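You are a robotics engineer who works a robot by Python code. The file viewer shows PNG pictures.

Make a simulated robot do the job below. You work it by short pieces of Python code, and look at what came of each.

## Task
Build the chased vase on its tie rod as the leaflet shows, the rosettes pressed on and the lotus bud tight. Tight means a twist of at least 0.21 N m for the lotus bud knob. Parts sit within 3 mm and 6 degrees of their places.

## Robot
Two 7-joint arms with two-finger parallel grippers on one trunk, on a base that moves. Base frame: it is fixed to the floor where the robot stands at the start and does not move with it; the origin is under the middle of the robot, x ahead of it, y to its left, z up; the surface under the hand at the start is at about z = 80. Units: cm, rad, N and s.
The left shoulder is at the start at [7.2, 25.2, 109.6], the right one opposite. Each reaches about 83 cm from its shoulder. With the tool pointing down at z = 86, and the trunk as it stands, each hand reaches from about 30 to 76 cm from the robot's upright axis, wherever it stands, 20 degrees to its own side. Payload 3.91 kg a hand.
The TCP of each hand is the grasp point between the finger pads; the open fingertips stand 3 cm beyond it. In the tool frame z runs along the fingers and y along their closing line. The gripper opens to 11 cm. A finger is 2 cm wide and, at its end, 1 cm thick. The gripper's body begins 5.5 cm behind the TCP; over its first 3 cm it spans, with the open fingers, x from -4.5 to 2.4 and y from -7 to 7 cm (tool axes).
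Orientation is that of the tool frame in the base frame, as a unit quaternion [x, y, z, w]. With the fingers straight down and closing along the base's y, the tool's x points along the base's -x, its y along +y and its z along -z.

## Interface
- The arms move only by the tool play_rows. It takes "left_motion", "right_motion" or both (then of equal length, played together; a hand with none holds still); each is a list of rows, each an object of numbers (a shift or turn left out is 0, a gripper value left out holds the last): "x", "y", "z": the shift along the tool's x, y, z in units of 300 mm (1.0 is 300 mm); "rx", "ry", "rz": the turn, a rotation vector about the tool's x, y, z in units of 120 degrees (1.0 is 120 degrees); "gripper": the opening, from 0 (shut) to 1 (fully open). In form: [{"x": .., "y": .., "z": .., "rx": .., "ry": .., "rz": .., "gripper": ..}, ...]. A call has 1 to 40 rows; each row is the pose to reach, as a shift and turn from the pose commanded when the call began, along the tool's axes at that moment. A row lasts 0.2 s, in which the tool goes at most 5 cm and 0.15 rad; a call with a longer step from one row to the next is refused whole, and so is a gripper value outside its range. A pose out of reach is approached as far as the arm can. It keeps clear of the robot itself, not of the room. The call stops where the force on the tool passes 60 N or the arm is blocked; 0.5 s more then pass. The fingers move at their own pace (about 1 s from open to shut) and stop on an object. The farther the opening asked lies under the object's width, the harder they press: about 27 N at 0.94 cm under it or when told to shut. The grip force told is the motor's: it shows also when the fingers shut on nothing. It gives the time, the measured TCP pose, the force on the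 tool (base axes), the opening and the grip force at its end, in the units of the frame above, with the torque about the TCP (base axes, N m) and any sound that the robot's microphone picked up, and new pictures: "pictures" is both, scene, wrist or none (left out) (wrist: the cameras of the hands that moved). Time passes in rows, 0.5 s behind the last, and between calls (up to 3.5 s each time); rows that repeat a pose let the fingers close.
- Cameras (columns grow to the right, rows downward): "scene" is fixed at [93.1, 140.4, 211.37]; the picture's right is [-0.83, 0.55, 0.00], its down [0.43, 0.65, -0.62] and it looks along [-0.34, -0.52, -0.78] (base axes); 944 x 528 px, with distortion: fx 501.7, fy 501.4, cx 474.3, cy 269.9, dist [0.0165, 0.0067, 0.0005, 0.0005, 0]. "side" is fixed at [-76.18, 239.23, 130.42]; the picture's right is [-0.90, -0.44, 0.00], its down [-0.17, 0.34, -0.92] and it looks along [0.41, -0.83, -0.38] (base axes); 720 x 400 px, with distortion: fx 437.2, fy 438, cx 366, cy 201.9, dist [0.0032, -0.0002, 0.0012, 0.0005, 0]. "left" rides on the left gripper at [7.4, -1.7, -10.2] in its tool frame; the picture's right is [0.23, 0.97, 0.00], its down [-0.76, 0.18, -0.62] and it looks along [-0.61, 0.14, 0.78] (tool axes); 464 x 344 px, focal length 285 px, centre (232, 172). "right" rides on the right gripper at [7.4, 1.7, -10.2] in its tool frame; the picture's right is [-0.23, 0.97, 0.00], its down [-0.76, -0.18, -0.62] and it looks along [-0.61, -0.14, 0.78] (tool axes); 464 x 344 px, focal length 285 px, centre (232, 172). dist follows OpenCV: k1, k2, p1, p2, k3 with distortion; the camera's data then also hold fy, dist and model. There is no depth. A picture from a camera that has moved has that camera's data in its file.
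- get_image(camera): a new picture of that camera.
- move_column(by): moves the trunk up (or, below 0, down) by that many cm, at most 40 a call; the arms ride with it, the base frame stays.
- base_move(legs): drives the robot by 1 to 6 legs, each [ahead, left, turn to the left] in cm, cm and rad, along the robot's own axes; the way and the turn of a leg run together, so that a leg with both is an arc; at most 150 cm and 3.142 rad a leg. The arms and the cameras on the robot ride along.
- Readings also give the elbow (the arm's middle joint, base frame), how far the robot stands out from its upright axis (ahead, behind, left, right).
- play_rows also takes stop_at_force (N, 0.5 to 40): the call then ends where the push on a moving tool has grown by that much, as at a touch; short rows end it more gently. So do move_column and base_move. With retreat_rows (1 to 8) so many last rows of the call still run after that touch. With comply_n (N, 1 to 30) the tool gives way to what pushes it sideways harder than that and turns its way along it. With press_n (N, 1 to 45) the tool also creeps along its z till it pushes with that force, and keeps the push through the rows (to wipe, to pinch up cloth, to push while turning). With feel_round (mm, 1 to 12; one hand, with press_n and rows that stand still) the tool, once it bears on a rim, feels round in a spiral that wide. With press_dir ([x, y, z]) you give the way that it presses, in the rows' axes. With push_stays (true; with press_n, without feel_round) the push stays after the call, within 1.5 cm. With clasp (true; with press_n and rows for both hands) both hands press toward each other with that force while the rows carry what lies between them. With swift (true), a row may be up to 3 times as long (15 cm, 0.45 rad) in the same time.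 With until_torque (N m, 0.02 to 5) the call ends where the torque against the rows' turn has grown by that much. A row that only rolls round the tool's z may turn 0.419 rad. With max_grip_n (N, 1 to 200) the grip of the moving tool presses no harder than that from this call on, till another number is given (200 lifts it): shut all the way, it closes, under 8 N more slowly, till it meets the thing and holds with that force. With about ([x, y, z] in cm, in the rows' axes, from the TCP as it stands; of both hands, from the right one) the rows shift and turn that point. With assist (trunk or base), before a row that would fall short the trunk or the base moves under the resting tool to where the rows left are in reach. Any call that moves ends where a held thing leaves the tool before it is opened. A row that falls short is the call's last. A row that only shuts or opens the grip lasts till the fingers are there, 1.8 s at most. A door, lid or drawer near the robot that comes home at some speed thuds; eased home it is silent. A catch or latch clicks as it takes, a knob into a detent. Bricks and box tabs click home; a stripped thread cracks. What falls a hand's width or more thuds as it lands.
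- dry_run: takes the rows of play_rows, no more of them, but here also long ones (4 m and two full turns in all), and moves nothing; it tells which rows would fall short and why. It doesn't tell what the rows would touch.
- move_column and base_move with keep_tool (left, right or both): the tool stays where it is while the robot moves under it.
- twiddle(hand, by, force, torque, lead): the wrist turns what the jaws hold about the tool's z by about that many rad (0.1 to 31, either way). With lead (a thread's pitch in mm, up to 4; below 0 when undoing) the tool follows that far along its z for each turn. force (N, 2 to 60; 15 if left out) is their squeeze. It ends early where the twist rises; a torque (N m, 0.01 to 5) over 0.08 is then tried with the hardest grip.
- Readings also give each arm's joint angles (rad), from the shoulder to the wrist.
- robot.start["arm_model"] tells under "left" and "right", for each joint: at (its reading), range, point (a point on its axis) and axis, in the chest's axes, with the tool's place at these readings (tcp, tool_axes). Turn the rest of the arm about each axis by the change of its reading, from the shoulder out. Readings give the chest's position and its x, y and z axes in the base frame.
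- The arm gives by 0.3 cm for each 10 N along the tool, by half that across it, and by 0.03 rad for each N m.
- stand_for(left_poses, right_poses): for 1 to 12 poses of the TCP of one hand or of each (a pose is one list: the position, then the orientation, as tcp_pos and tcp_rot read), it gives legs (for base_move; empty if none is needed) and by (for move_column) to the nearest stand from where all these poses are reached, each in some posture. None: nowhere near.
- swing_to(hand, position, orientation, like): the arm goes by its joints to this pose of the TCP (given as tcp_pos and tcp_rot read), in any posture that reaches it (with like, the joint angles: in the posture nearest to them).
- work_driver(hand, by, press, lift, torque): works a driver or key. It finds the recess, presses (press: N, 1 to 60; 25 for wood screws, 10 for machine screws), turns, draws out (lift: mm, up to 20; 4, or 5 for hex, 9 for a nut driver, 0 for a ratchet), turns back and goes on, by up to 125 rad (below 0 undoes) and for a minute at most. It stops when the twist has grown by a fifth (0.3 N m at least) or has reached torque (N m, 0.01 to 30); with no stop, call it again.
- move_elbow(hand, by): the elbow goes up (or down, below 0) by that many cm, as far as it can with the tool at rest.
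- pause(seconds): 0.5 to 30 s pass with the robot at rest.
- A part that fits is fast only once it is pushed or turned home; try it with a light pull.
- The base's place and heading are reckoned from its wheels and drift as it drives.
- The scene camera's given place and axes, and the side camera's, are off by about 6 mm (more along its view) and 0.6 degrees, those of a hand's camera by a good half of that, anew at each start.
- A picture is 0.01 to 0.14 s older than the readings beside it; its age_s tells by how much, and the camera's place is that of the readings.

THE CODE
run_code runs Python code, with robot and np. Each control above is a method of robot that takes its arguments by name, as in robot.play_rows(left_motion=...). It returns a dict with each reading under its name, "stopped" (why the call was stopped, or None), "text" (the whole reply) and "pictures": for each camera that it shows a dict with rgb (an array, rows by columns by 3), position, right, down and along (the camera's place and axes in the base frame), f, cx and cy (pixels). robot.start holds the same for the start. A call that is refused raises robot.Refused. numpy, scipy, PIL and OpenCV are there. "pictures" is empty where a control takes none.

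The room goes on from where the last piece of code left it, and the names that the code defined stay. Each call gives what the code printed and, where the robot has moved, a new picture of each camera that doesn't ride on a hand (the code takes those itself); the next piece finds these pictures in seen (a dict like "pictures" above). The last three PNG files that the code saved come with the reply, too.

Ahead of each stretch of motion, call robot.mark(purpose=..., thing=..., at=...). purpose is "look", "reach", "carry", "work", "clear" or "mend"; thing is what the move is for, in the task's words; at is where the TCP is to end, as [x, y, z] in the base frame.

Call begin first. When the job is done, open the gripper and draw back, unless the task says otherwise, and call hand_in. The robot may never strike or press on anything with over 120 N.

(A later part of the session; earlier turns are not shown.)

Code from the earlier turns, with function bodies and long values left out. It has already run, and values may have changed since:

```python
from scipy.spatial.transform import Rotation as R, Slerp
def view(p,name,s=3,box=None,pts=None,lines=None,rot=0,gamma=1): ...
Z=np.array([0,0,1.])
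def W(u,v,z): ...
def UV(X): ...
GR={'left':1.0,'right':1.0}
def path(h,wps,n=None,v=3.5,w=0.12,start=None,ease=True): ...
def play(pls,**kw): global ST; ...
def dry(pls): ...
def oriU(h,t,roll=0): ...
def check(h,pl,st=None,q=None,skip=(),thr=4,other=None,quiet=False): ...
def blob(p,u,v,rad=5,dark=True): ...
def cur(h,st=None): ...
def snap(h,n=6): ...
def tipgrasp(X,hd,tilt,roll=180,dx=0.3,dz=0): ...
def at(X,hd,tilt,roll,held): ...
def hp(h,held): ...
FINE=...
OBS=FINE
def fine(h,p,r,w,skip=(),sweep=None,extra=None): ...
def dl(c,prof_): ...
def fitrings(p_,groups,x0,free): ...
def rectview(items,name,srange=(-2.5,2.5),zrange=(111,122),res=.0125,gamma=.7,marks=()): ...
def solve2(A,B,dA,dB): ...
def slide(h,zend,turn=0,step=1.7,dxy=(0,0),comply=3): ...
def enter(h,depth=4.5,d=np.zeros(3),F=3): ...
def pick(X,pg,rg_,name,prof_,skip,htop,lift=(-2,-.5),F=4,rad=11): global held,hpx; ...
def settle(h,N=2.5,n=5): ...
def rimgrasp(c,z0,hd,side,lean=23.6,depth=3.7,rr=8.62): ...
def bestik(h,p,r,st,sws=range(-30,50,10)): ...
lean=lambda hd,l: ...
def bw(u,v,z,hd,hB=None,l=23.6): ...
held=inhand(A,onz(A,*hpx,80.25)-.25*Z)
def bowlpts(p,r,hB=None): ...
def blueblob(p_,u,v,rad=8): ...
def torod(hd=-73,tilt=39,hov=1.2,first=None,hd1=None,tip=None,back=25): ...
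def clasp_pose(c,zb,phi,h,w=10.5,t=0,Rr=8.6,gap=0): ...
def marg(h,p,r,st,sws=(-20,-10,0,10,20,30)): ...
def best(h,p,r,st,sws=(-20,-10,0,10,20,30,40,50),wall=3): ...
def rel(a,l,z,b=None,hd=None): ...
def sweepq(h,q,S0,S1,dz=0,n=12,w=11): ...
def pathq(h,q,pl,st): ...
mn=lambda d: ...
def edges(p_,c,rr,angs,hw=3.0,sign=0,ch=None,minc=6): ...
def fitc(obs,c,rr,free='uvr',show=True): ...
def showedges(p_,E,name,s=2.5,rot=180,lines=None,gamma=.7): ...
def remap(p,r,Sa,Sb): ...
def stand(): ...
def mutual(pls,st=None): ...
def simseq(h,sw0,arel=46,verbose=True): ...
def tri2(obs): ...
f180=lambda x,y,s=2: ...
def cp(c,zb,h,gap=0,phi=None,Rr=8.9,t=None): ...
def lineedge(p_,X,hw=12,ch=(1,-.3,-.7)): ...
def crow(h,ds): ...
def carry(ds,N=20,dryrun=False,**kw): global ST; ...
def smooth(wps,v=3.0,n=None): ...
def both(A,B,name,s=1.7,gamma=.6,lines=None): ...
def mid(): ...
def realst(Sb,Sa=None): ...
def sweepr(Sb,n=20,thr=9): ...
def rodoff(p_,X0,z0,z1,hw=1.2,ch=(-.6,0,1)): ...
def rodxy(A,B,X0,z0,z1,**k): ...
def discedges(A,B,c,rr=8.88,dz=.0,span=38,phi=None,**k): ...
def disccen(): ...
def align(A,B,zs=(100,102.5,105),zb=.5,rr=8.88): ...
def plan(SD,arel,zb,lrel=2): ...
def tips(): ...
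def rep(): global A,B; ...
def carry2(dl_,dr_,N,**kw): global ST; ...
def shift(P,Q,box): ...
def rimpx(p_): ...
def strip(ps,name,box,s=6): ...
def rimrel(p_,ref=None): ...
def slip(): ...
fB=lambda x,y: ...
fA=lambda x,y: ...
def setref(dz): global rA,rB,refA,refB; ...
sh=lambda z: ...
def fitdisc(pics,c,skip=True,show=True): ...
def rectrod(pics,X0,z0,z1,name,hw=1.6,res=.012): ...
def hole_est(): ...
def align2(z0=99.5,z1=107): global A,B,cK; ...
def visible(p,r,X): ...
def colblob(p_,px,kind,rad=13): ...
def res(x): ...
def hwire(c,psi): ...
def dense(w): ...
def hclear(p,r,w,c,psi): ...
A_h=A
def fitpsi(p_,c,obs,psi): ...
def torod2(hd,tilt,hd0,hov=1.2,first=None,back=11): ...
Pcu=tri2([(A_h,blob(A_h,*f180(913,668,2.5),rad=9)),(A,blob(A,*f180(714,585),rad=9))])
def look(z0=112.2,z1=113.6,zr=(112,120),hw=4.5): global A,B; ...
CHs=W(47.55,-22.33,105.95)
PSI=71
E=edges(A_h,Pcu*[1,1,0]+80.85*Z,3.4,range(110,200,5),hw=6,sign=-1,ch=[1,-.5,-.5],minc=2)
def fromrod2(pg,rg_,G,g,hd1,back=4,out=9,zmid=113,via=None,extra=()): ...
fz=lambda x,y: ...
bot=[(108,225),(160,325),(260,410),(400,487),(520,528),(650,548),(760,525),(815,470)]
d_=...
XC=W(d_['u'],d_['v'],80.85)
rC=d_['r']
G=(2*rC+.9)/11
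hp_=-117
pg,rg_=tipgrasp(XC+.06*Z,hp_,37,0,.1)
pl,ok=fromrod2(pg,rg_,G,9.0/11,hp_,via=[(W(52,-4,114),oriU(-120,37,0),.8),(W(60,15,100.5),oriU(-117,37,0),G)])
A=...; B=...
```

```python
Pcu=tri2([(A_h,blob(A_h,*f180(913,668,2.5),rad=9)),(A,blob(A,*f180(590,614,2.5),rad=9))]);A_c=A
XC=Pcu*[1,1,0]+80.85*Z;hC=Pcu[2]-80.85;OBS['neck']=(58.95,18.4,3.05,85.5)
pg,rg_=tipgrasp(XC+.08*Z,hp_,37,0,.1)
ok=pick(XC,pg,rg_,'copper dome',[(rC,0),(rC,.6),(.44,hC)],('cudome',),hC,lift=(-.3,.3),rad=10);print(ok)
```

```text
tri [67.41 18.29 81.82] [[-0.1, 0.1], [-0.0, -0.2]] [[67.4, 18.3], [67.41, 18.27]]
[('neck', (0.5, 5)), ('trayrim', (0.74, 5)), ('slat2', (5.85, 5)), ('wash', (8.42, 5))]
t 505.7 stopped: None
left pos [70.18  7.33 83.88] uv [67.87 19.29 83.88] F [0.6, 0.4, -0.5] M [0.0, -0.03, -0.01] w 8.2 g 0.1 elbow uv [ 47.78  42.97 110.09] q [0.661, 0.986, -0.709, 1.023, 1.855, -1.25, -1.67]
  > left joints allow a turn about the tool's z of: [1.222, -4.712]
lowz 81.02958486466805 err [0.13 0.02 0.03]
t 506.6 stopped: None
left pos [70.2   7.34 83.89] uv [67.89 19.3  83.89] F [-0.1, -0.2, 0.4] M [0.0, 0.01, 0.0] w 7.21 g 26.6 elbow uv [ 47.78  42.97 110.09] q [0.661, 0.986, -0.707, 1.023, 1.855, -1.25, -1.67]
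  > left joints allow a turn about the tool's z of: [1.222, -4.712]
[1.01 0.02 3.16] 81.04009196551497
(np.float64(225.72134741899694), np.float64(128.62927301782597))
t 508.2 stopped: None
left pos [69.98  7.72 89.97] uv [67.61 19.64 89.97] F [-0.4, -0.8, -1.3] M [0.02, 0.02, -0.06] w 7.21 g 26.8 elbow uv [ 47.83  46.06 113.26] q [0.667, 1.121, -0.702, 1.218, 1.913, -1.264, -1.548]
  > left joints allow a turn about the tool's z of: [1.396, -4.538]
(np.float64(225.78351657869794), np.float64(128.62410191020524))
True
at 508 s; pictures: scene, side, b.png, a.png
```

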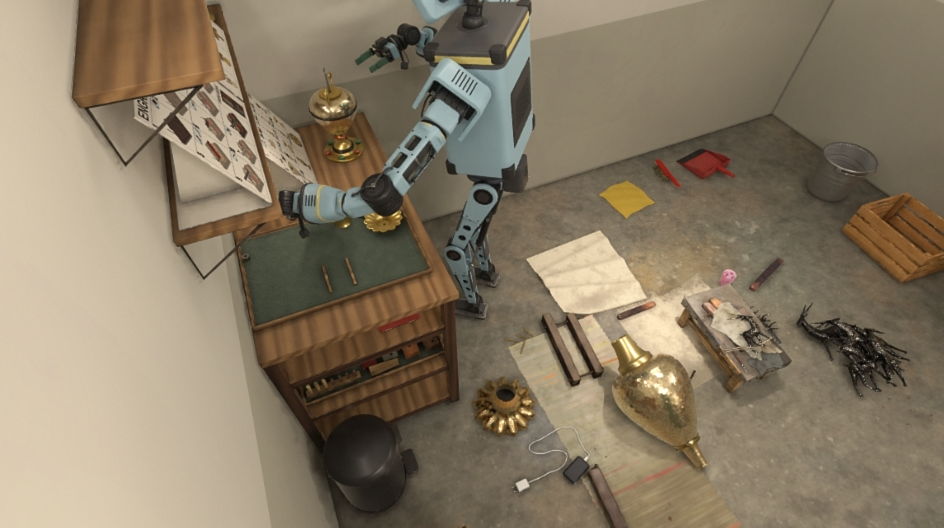

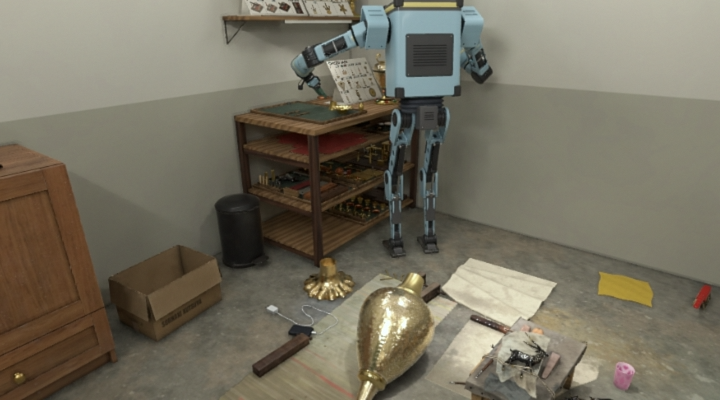

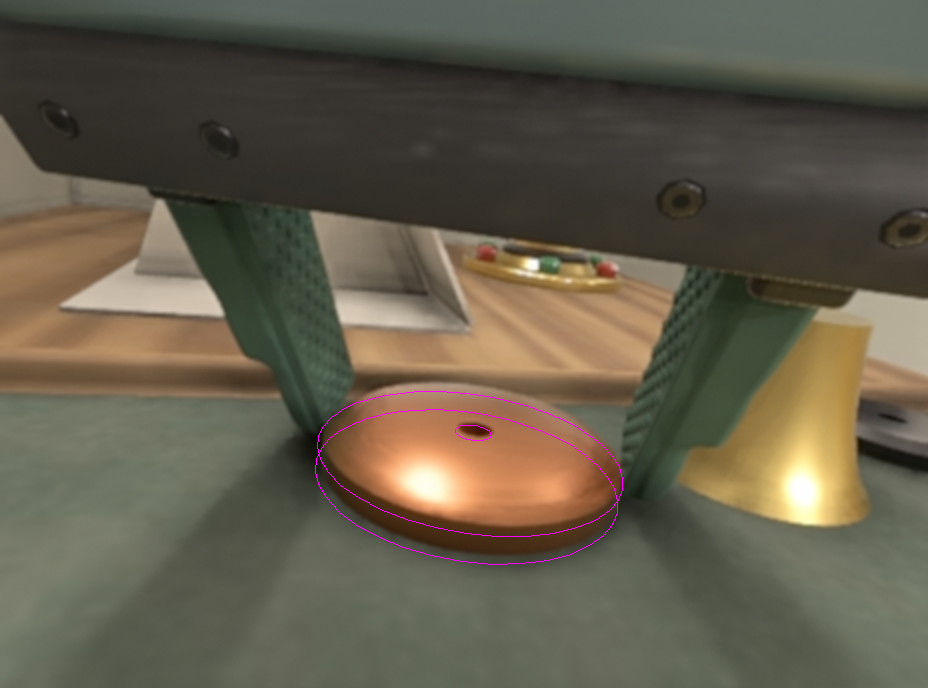

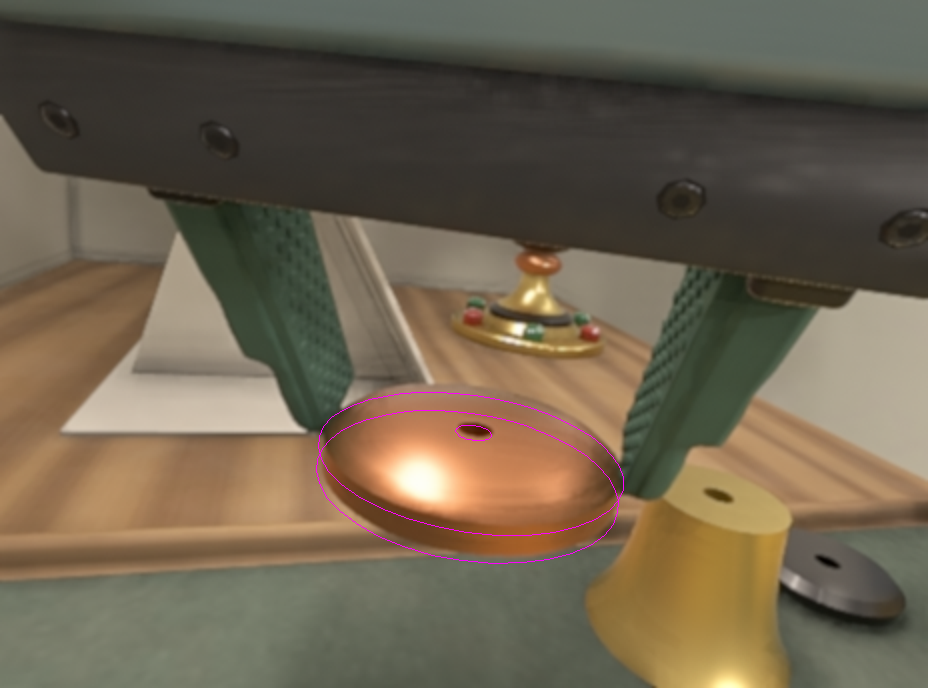

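```python
A_c2=snap('left',10);RTL=W(47.55,-22.36,116.65)
def torod3(hd,tilt,hd0,hov=1.0,back=9,first=None):
    rf=lambda h_:oriU(h_,tilt,0);ra=rf(hd);pa=RTL+hov*Z-ra.apply(held);hh=lambda s:rf(hd0+(hd-hd0)*s)
    c0=hp('left',held);q=UV(c0);cs=[first if first is not None else W(q[0]*.55+50*.45,q[1]-4,q[2]+12),W(50,-2,115.5),RTL+W(.4,7,hov+2.0),RTL+W(.05,1,hov+.8)]
    wps=[(x-hh(s).apply(held),hh(s)) for x,s in zip(cs,(.25,.7,.96,1))]+[(pa,ra)]
    pl=path('left',wps,v=4.0,w=.12);check('left',pl,thr=6);t=dry({'left':pl+[(pa-back*Z,ra,None)]});print(t)
    print([UV(p+r.apply(held)).round(1).tolist() for p,r,_ in pl[::2]]);return pl,t.startswith('every')
pl,ok=torod3(-125,37,hp_,hov=.9)
print([hclear(*at(RTL*[1,1,0]+z*Z,-125,37,0,held),7.3,CHs,PSI) for z in(112,110,108,106.7)])
if ok:
    play({'left':pl});dA,sB=look()
```

```text
left n 18 err 0.01 0.000 q [ 1.53  0.29 -0.92  1.22  1.56 -1.54 -0.59] margin 0.40 j6 dq 0.14 elb [ 50.  15. 122.] {'rod': (3.1, 'finger', 17)}
every row is in reach
[[66.3, 18.5, 88.0], [62.7, 16.9, 93.6], [59.0, 14.3, 99.5], [55.6, 10.4, 105.3], [52.7, 5.1, 110.7], [50.4, -0.9, 114.9], [48.8, -7.5, 117.9], [48.0, -15.1, 119.5], [47.6, -21.5, 118.3]]
[4.57, 3.65, 2.72, 1.52]
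t 512.2 stopped: None
left pos [ 43.65 -29.32 120.54] uv [ 48.04 -21.38 120.54] F [0.3, 0.1, -1.1] M [0.0, 0.0, 0.0] w 7.21 g 27.2 elbow uv [ 49.79  15.31 122.02] q [1.525, 0.291, -0.909, 1.236, 1.555, -1.545, -0.583]
  > left joints allow a turn about the tool's z of: [2.269, -3.491]
held at [ 47.34 -22.38 117.38]
A rod (np.float64(-0.12), np.float64(0.4)) hole (0.321, 118.59) B rod (np.float64(0.095), np.float64(0.36)) px0 1080 cm/px 0.0125
at 512 s; pictures: scene, side, a.png
```

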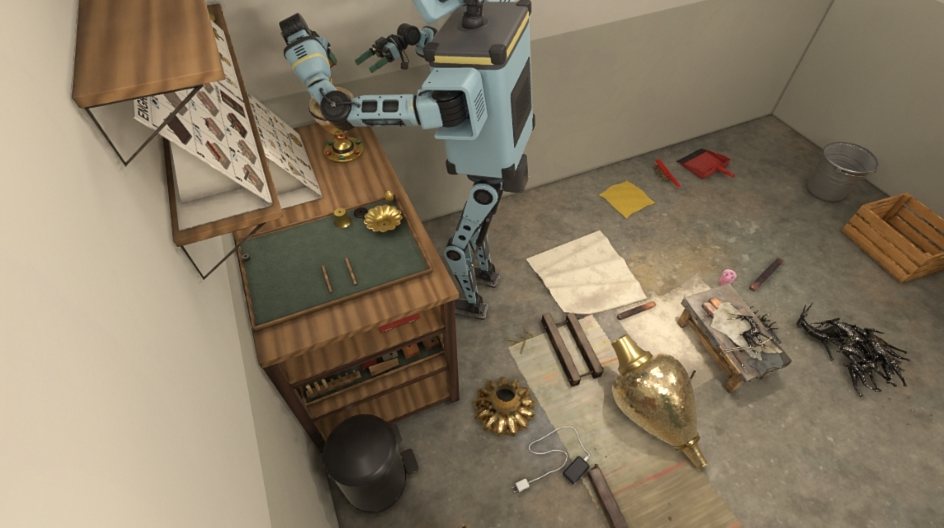

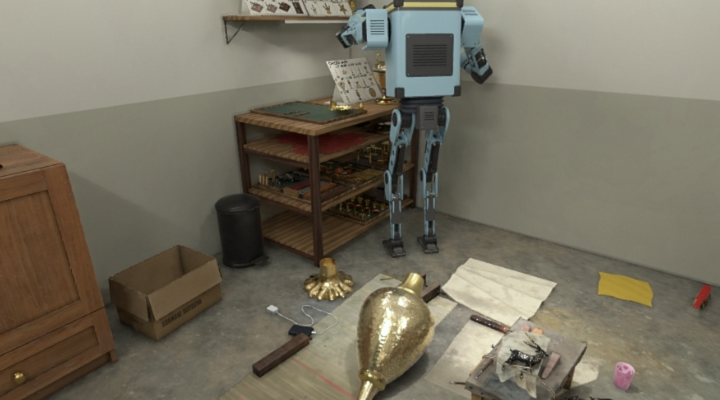

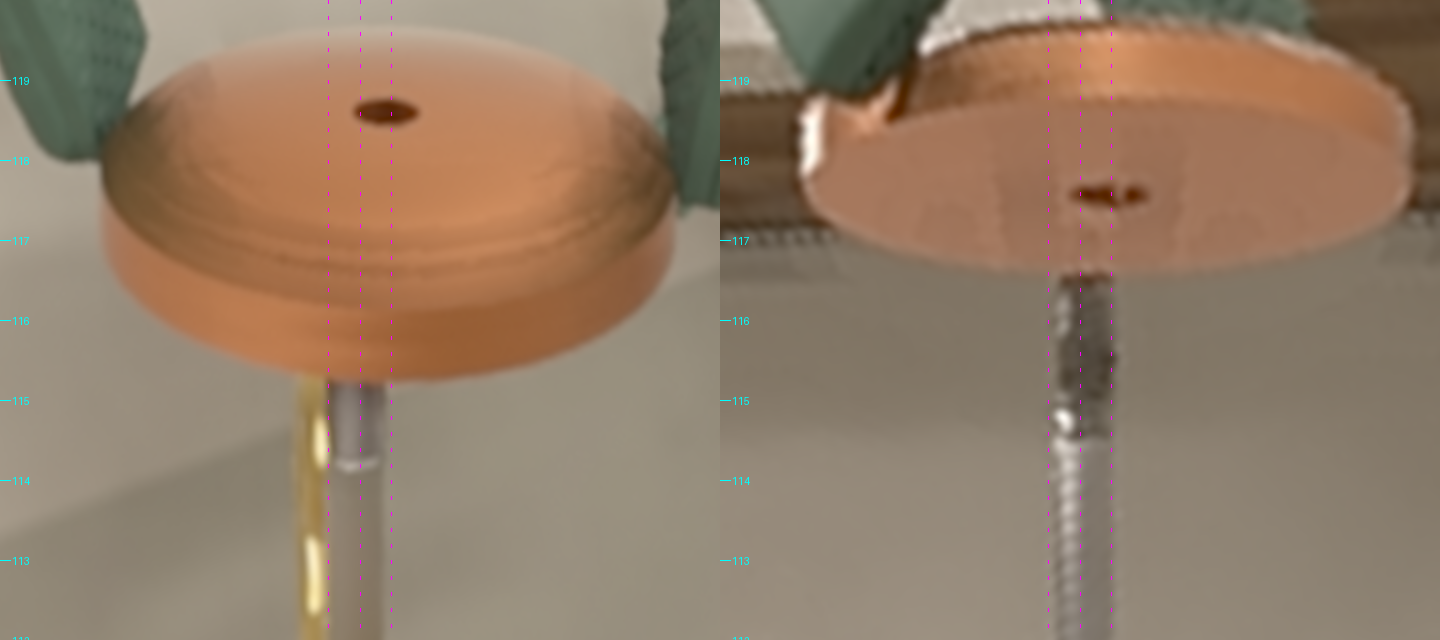

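```python
d=solve2(A,B,-.37,-.29);print(UV(d))
p,r=cur('left');play({'left':path('left',[(p+d-.55*Z,r)],n=4)});dA,sB=look(114.3,115.0)
```

```text
[0.6  0.36 0.  ]
t 513.5 stopped: None
left pos [ 44.27 -29.18 120.04] uv [ 48.63 -21.13 120.04] F [0.4, 0.2, -1.1] M [0.02, 0.02, 0.0] w 7.21 g 26.9 elbow uv [ 50.2   15.45 121.76] q [1.515, 0.302, -0.906, 1.232, 1.555, -1.543, -0.604]
  > left joints allow a turn about the tool's z of: [2.269, -3.491]
held at [ 48.01 -22.05 116.82]
A rod (np.float64(-0.21), np.float64(0.37)) hole (-0.11, 117.76) B rod (np.float64(0.1), np.float64(0.36)) px0 1080 cm/px 0.0125
at 513 s; pictures: scene, side, a.png
```

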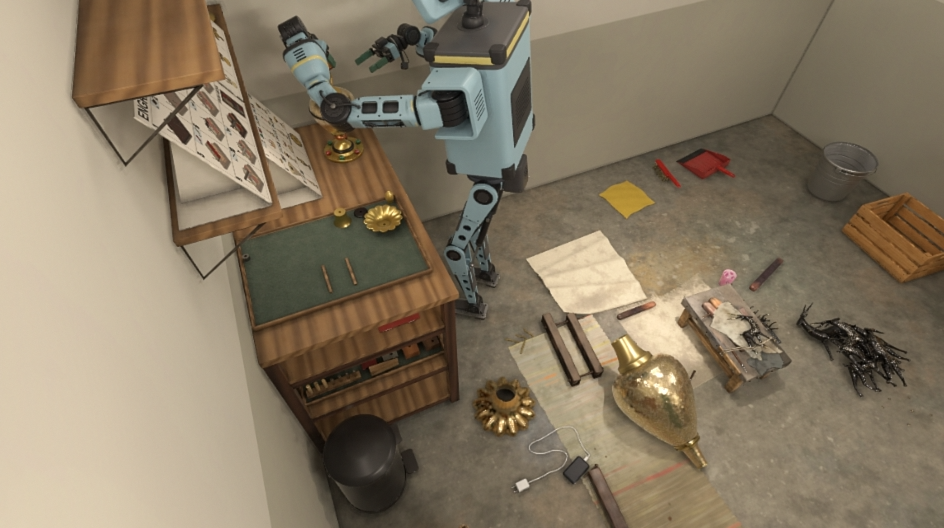

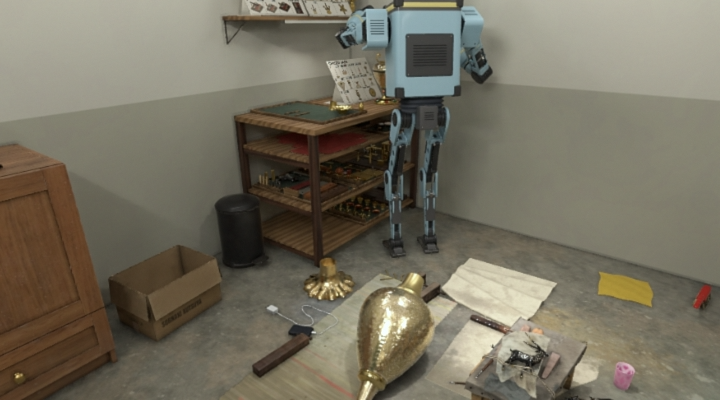

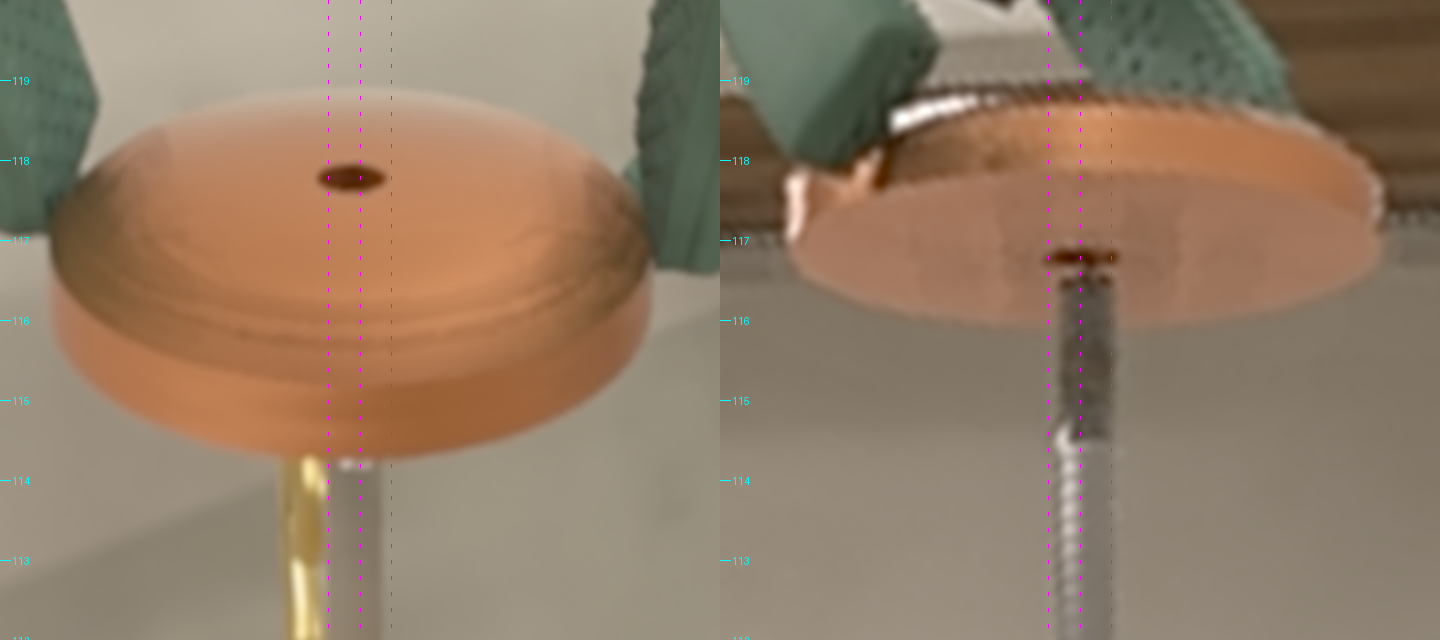

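```python
import inspect
OBS.pop('cudome',None);FINE.pop('cudome',None)
print(held, UV(hp('left',held)), solve2(A,B,.04,.07))
robot.mark(purpose='carry',thing='copper dome',at=(cur('left')[0]-10.1*Z).tolist())
A=enter('left',3.7,d=solve2(A,B,.04,.07))
B=snap('right',6)
view(A,'a.png',2,rot=180,gamma=.8);view(B,'b.png',2,rot=180,gamma=.8)
```

```text
[1.01 0.   3.16] [ 48.01 -22.05 116.82] [-0.1  -0.06  0.  ]
t 516.4 stopped: None
left pos [ 44.11 -29.18 116.3 ] uv [ 48.47 -21.16 116.3 ] F [0.9, 0.1, -0.4] M [0.02, -0.02, -0.02] w 7.21 g 26.7 elbow uv [ 49.85  15.95 119.82] q [1.447, 0.316, -0.918, 1.264, 1.524, -1.497, -0.621]
  > left joints allow a turn about the tool's z of: [2.269, -3.665]
held at [ 47.83 -22.03 113.23]
at 516 s; pictures: scene, side, a.png, b.png
```

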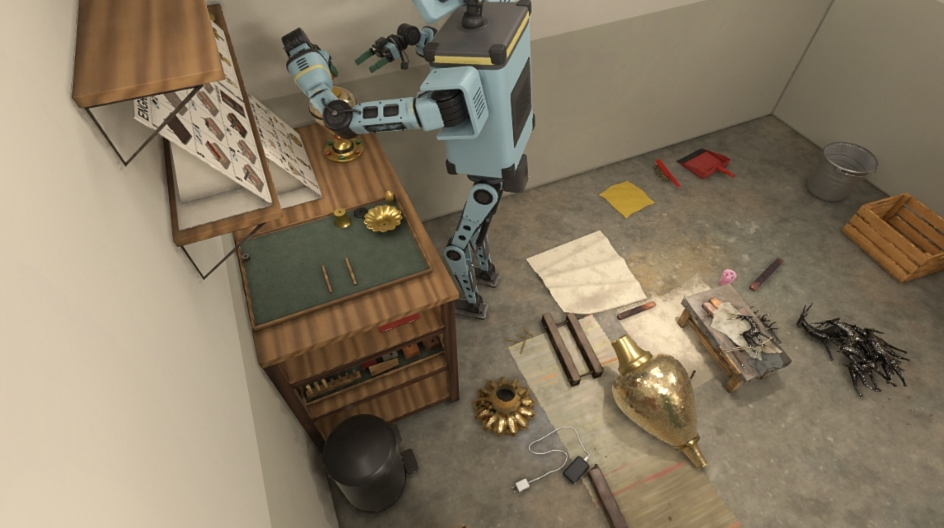

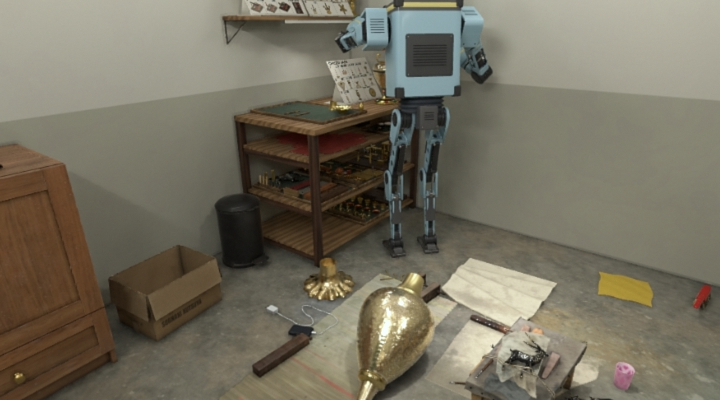

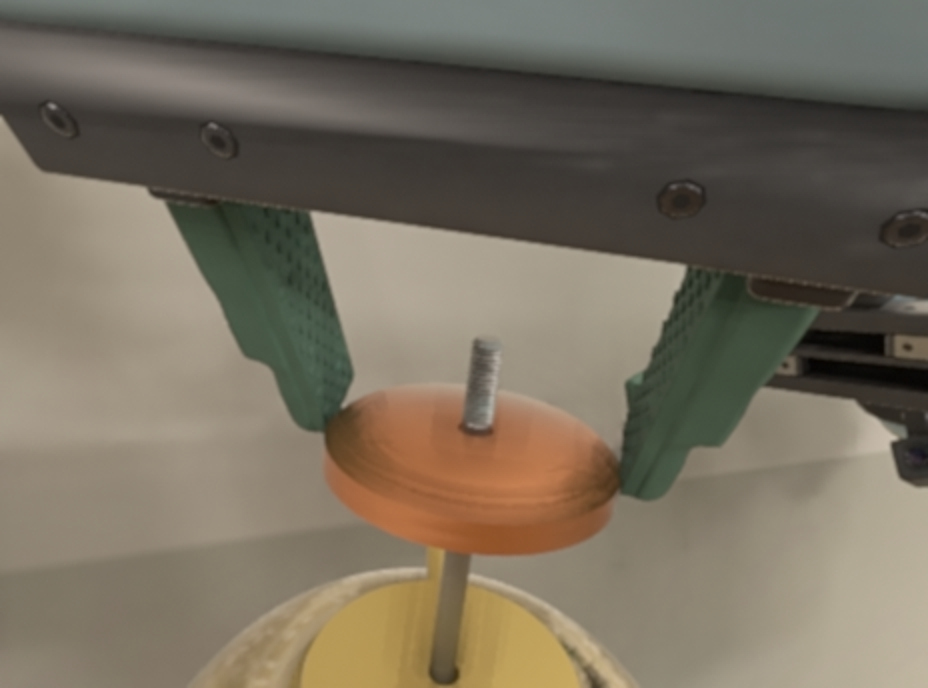

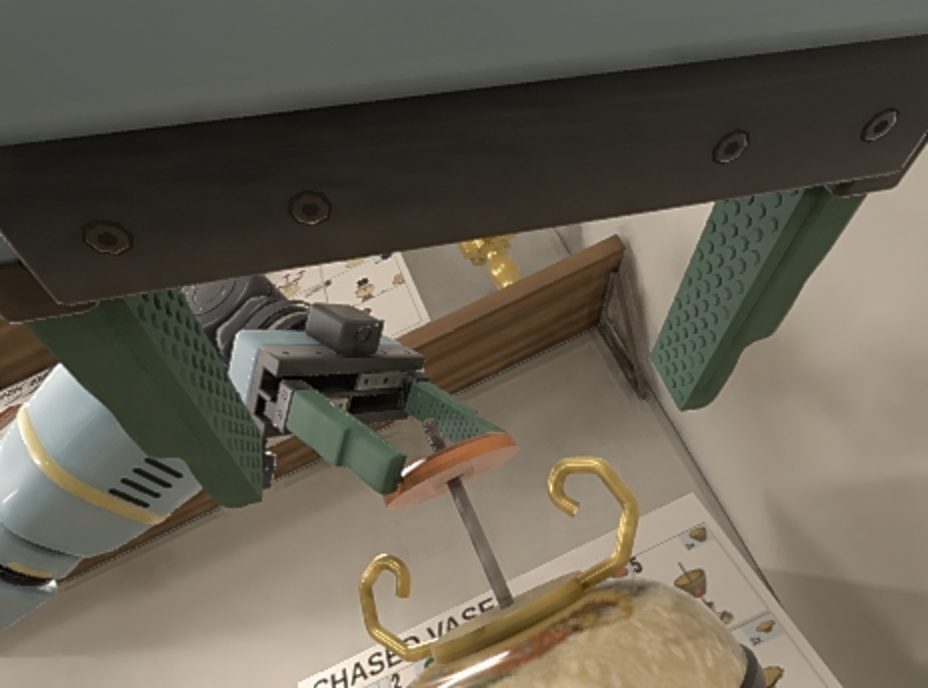

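```python
A=slide('left',107.25)
A=settle('left',3.5)
B=snap('right',8)
view(A,'a.png',2,rot=180,gamma=.8);view(B,'b.png',2,rot=180,gamma=.8)
```

```text
left n 6 err 0.02 0.000 q [ 1.35  0.33 -0.95  1.28  1.48 -1.42 -0.67] margin 0.52 j6 dq 0.03 elb [ 50.  17. 116.] {'rod': (0.2, 'finger', 0), 'stack2': (2.7, 'finger', 5)}
t 518.0 stopped: None
left pos [ 44.11 -29.23 110.41] uv [ 48.48 -21.21 110.41] F [0.9, 0.3, -1.3] M [0.0, -0.03, -0.01] w 7.21 g 27.1 elbow uv [ 49.39  17.18 116.24] q [1.34, 0.328, -0.939, 1.283, 1.475, -1.422, -0.668]
  > left joints allow a turn about the tool's z of: [2.269, -3.665]
held at [ 47.89 -22.15 107.28]
t 519.2 stopped: None
left pos [ 44.01 -29.2  109.85] uv [ 48.37 -21.2  109.85] F [0.4, -0.4, 3.9] M [0.13, 0.09, -0.01] w 7.21 g 26.8 elbow uv [ 49.62  17.12 115.93] q [1.332, 0.328, -0.939, 1.278, 1.475, -1.415, -0.675]
  > left joints allow a turn about the tool's z of: [2.269, -3.665]
held at [ 47.77 -22.07 106.68]
at 519 s; pictures: scene, side, a.png, b.png
```

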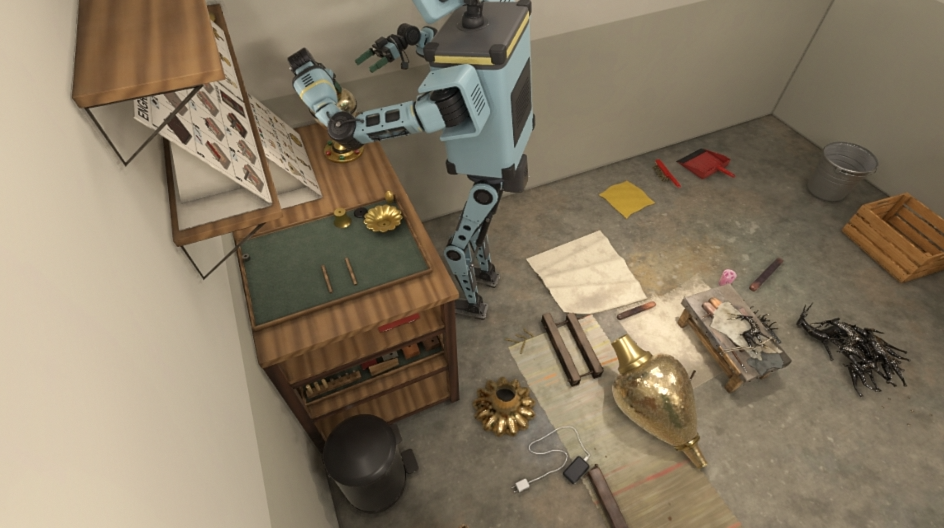

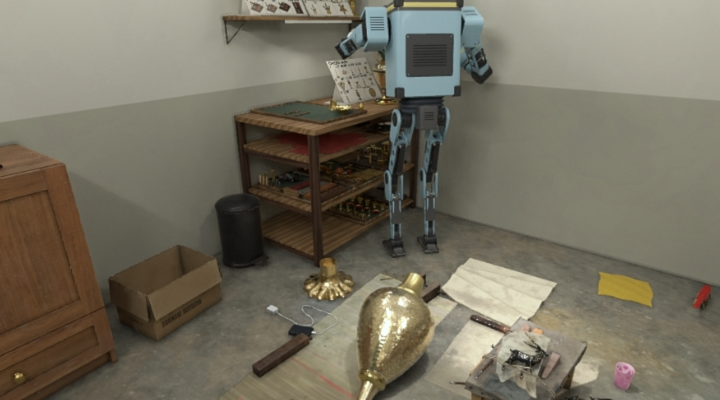

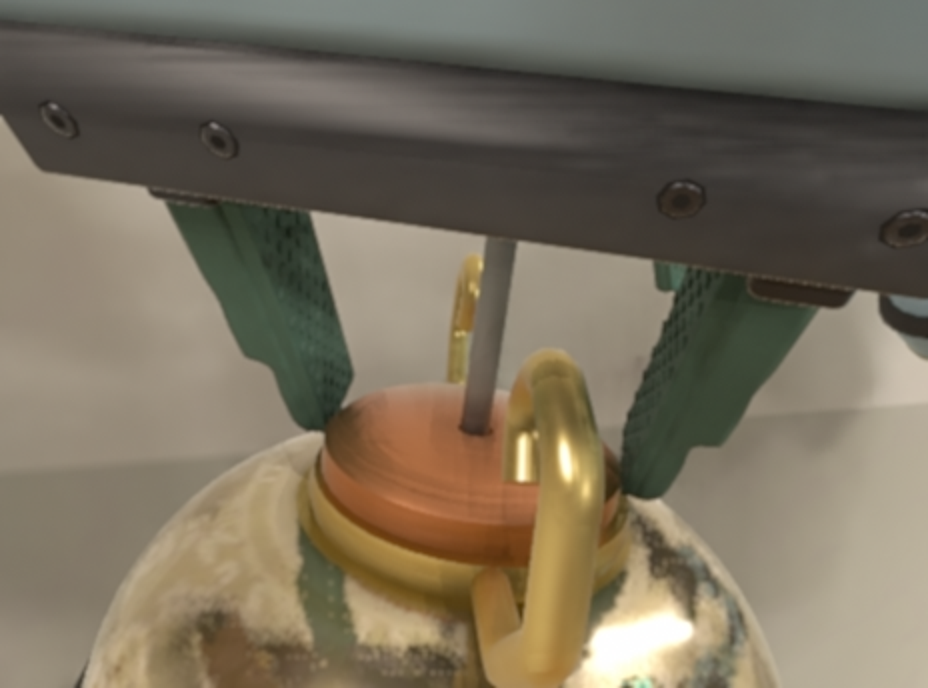

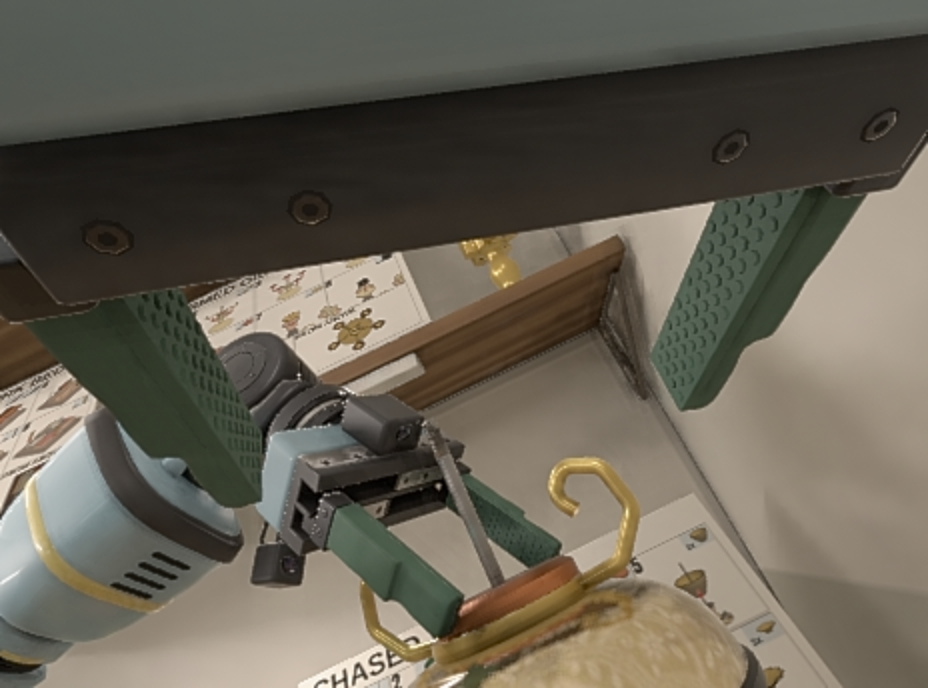

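```python
print(OBS)
view(A_c,'a.png',2.5,rot=180,gamma=.8);view(A_c2,'b.png',2.5,rot=180,gamma=.8);view(A_h,'c.png',2.5,rot=180,gamma=.8)
```

```text
{'dish': (45.55, 26, 6.8, 84.5), 'wash': (51.6, 17.05, 2.6, 81.7), 'bud': (40.1, 15.3, 1.6, 86.2), 'neck': (58.95, 18.4, 3.05, 85.5), 'spacer': (92.9, 23.0, 0.97, 82.3), 'stack': (47.76, -22.2, 8.9, 103), 'slat1': (62.5, 42, 5.5, 81.9), 'slat2': (69.5, 42, 5.5, 81.9), 'stack2': (47.6, -22.3, 4.5, 106.7)}
at 519 s; pictures: a.png, b.png, c.png
```

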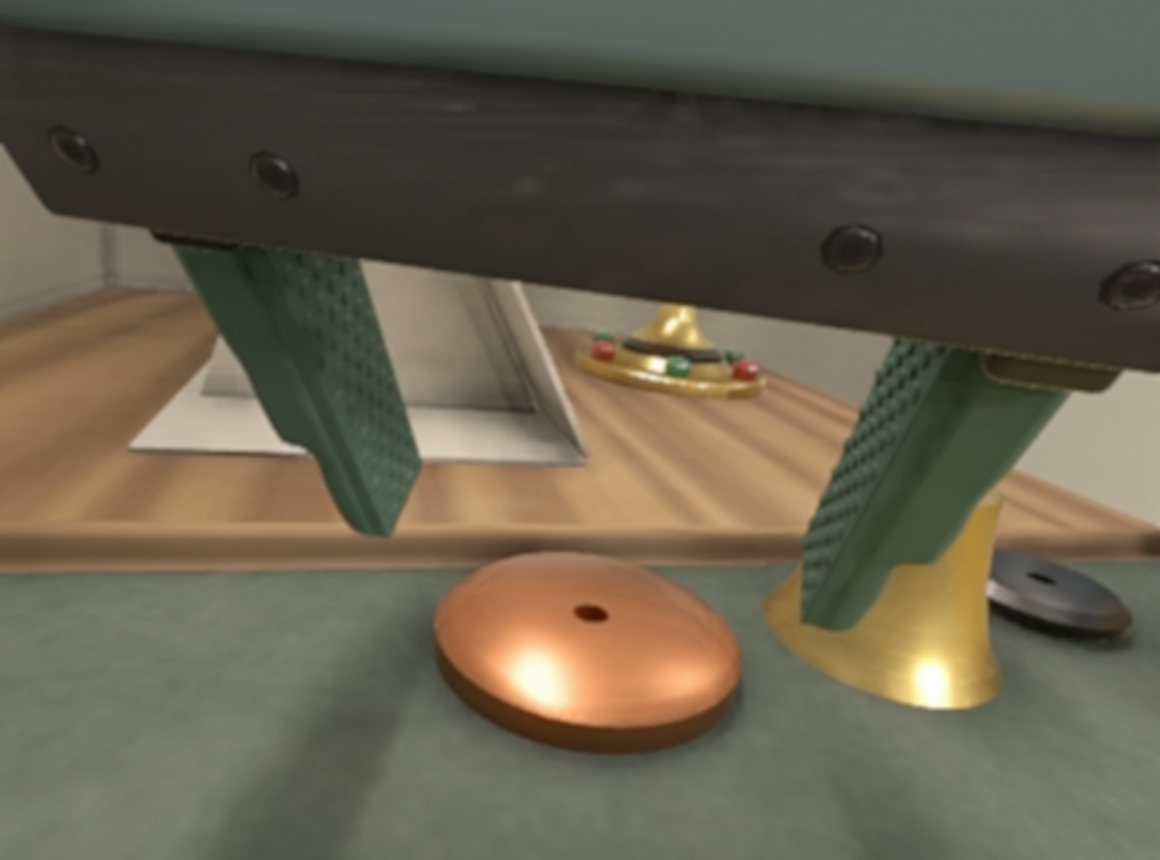

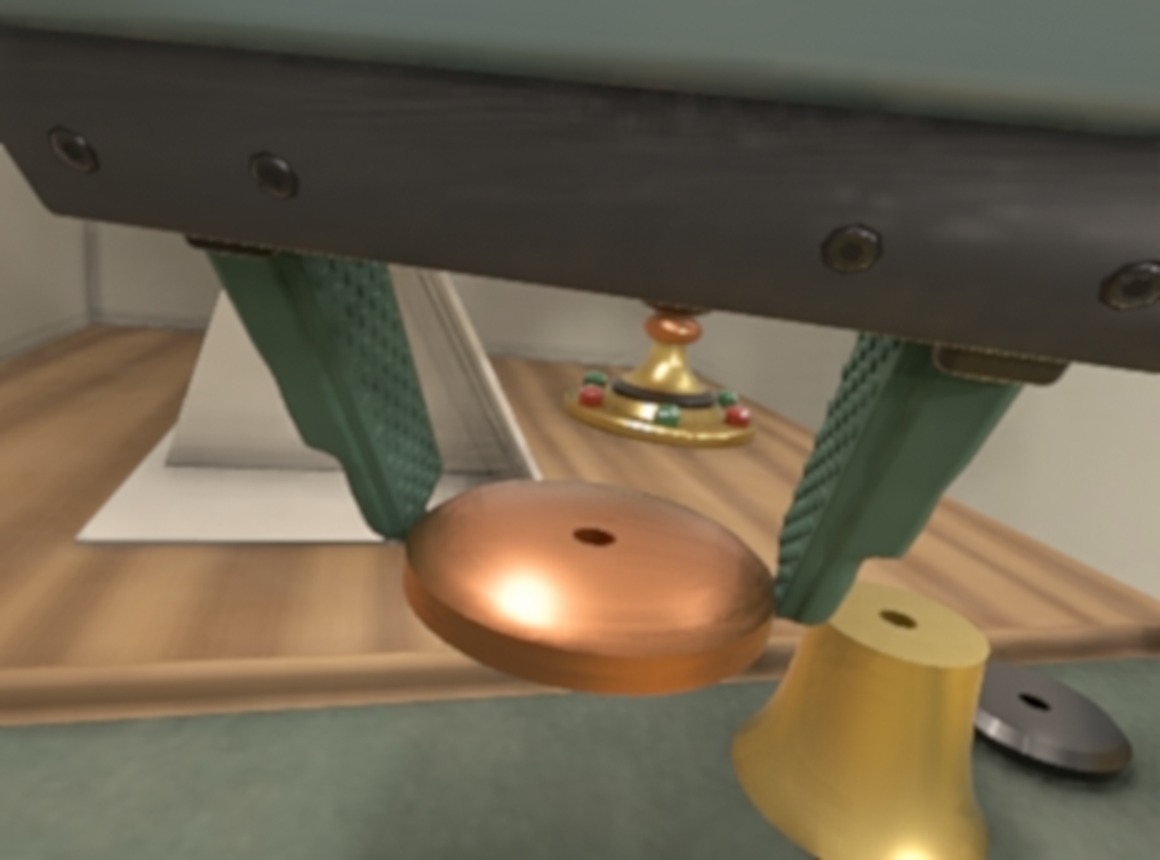

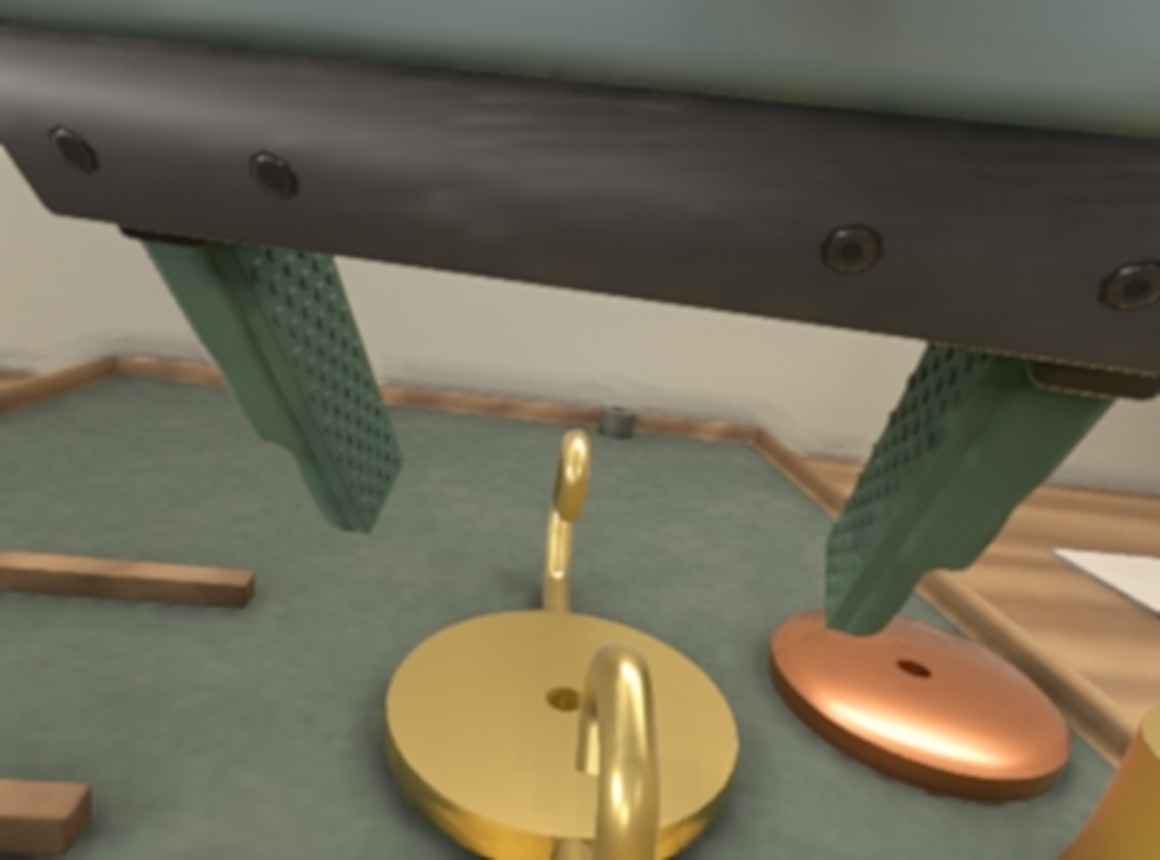

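```python
s=2.5
g=lambda L:[f180(x,y,s) for x,y in L]
PW=tri2([(A_c,f180(1043,577,s)),(A_c2,f180(1034,701,s))])
d1=fitrings(A_c,[(g([(765,610),(780,637),(830,668),(880,695),(935,709),(980,704),(1000,685),(780,580)]),'rb',None)],dict(u=59,v=18.4,z0=80.85,rb=3),['u','v','rb'])
d2=fitrings(A_c2,[(g([(732,755),(750,798),(790,828),(835,856),(987,835)]),'rb',None)],dict(u=59,v=18.4,z0=80.85,rb=d1['rb']),['u','v'])
d3=fitrings(A_c2,[(g([(899,619)]),None,'h'),(g([(989,648),(975,664),(940,668),(890,657),(845,636),(860,583),(900,586),(950,603),(980,626)]),'rt','h')],dict(u=d1['u'],v=d1['v'],z0=80.85,rt=2,h=4.6),['rt','h'])
XN=W(d1['u'],d1['v'],80.85)
NK=[(d1['rb'],0),(2.55,.8),(2.2,2),(2.0,3.2),(d3['rt'],d3['h'])]
view(A_c,'a.png',2.5,rot=180,gamma=.8,lines=dl(XN,NK));view(A_c2,'b.png',2.5,rot=180,gamma=.8,lines=dl(XN,NK))
print(UV(A_c['position']),UV(A_c2['position']))
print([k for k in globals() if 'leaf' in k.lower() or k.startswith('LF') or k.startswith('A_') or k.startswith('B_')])
```

```text
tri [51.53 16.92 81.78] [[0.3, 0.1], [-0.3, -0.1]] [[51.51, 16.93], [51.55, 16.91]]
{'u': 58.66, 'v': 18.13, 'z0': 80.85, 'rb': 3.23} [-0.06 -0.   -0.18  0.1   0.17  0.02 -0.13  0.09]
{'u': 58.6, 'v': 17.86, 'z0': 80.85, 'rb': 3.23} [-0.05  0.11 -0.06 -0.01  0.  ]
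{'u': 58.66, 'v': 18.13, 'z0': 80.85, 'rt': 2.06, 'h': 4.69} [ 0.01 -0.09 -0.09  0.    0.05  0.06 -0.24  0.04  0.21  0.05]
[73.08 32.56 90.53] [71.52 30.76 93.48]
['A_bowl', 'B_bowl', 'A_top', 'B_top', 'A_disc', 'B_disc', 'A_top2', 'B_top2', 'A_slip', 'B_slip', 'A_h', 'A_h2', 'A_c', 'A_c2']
at 519 s; pictures: a.png, b.png
```

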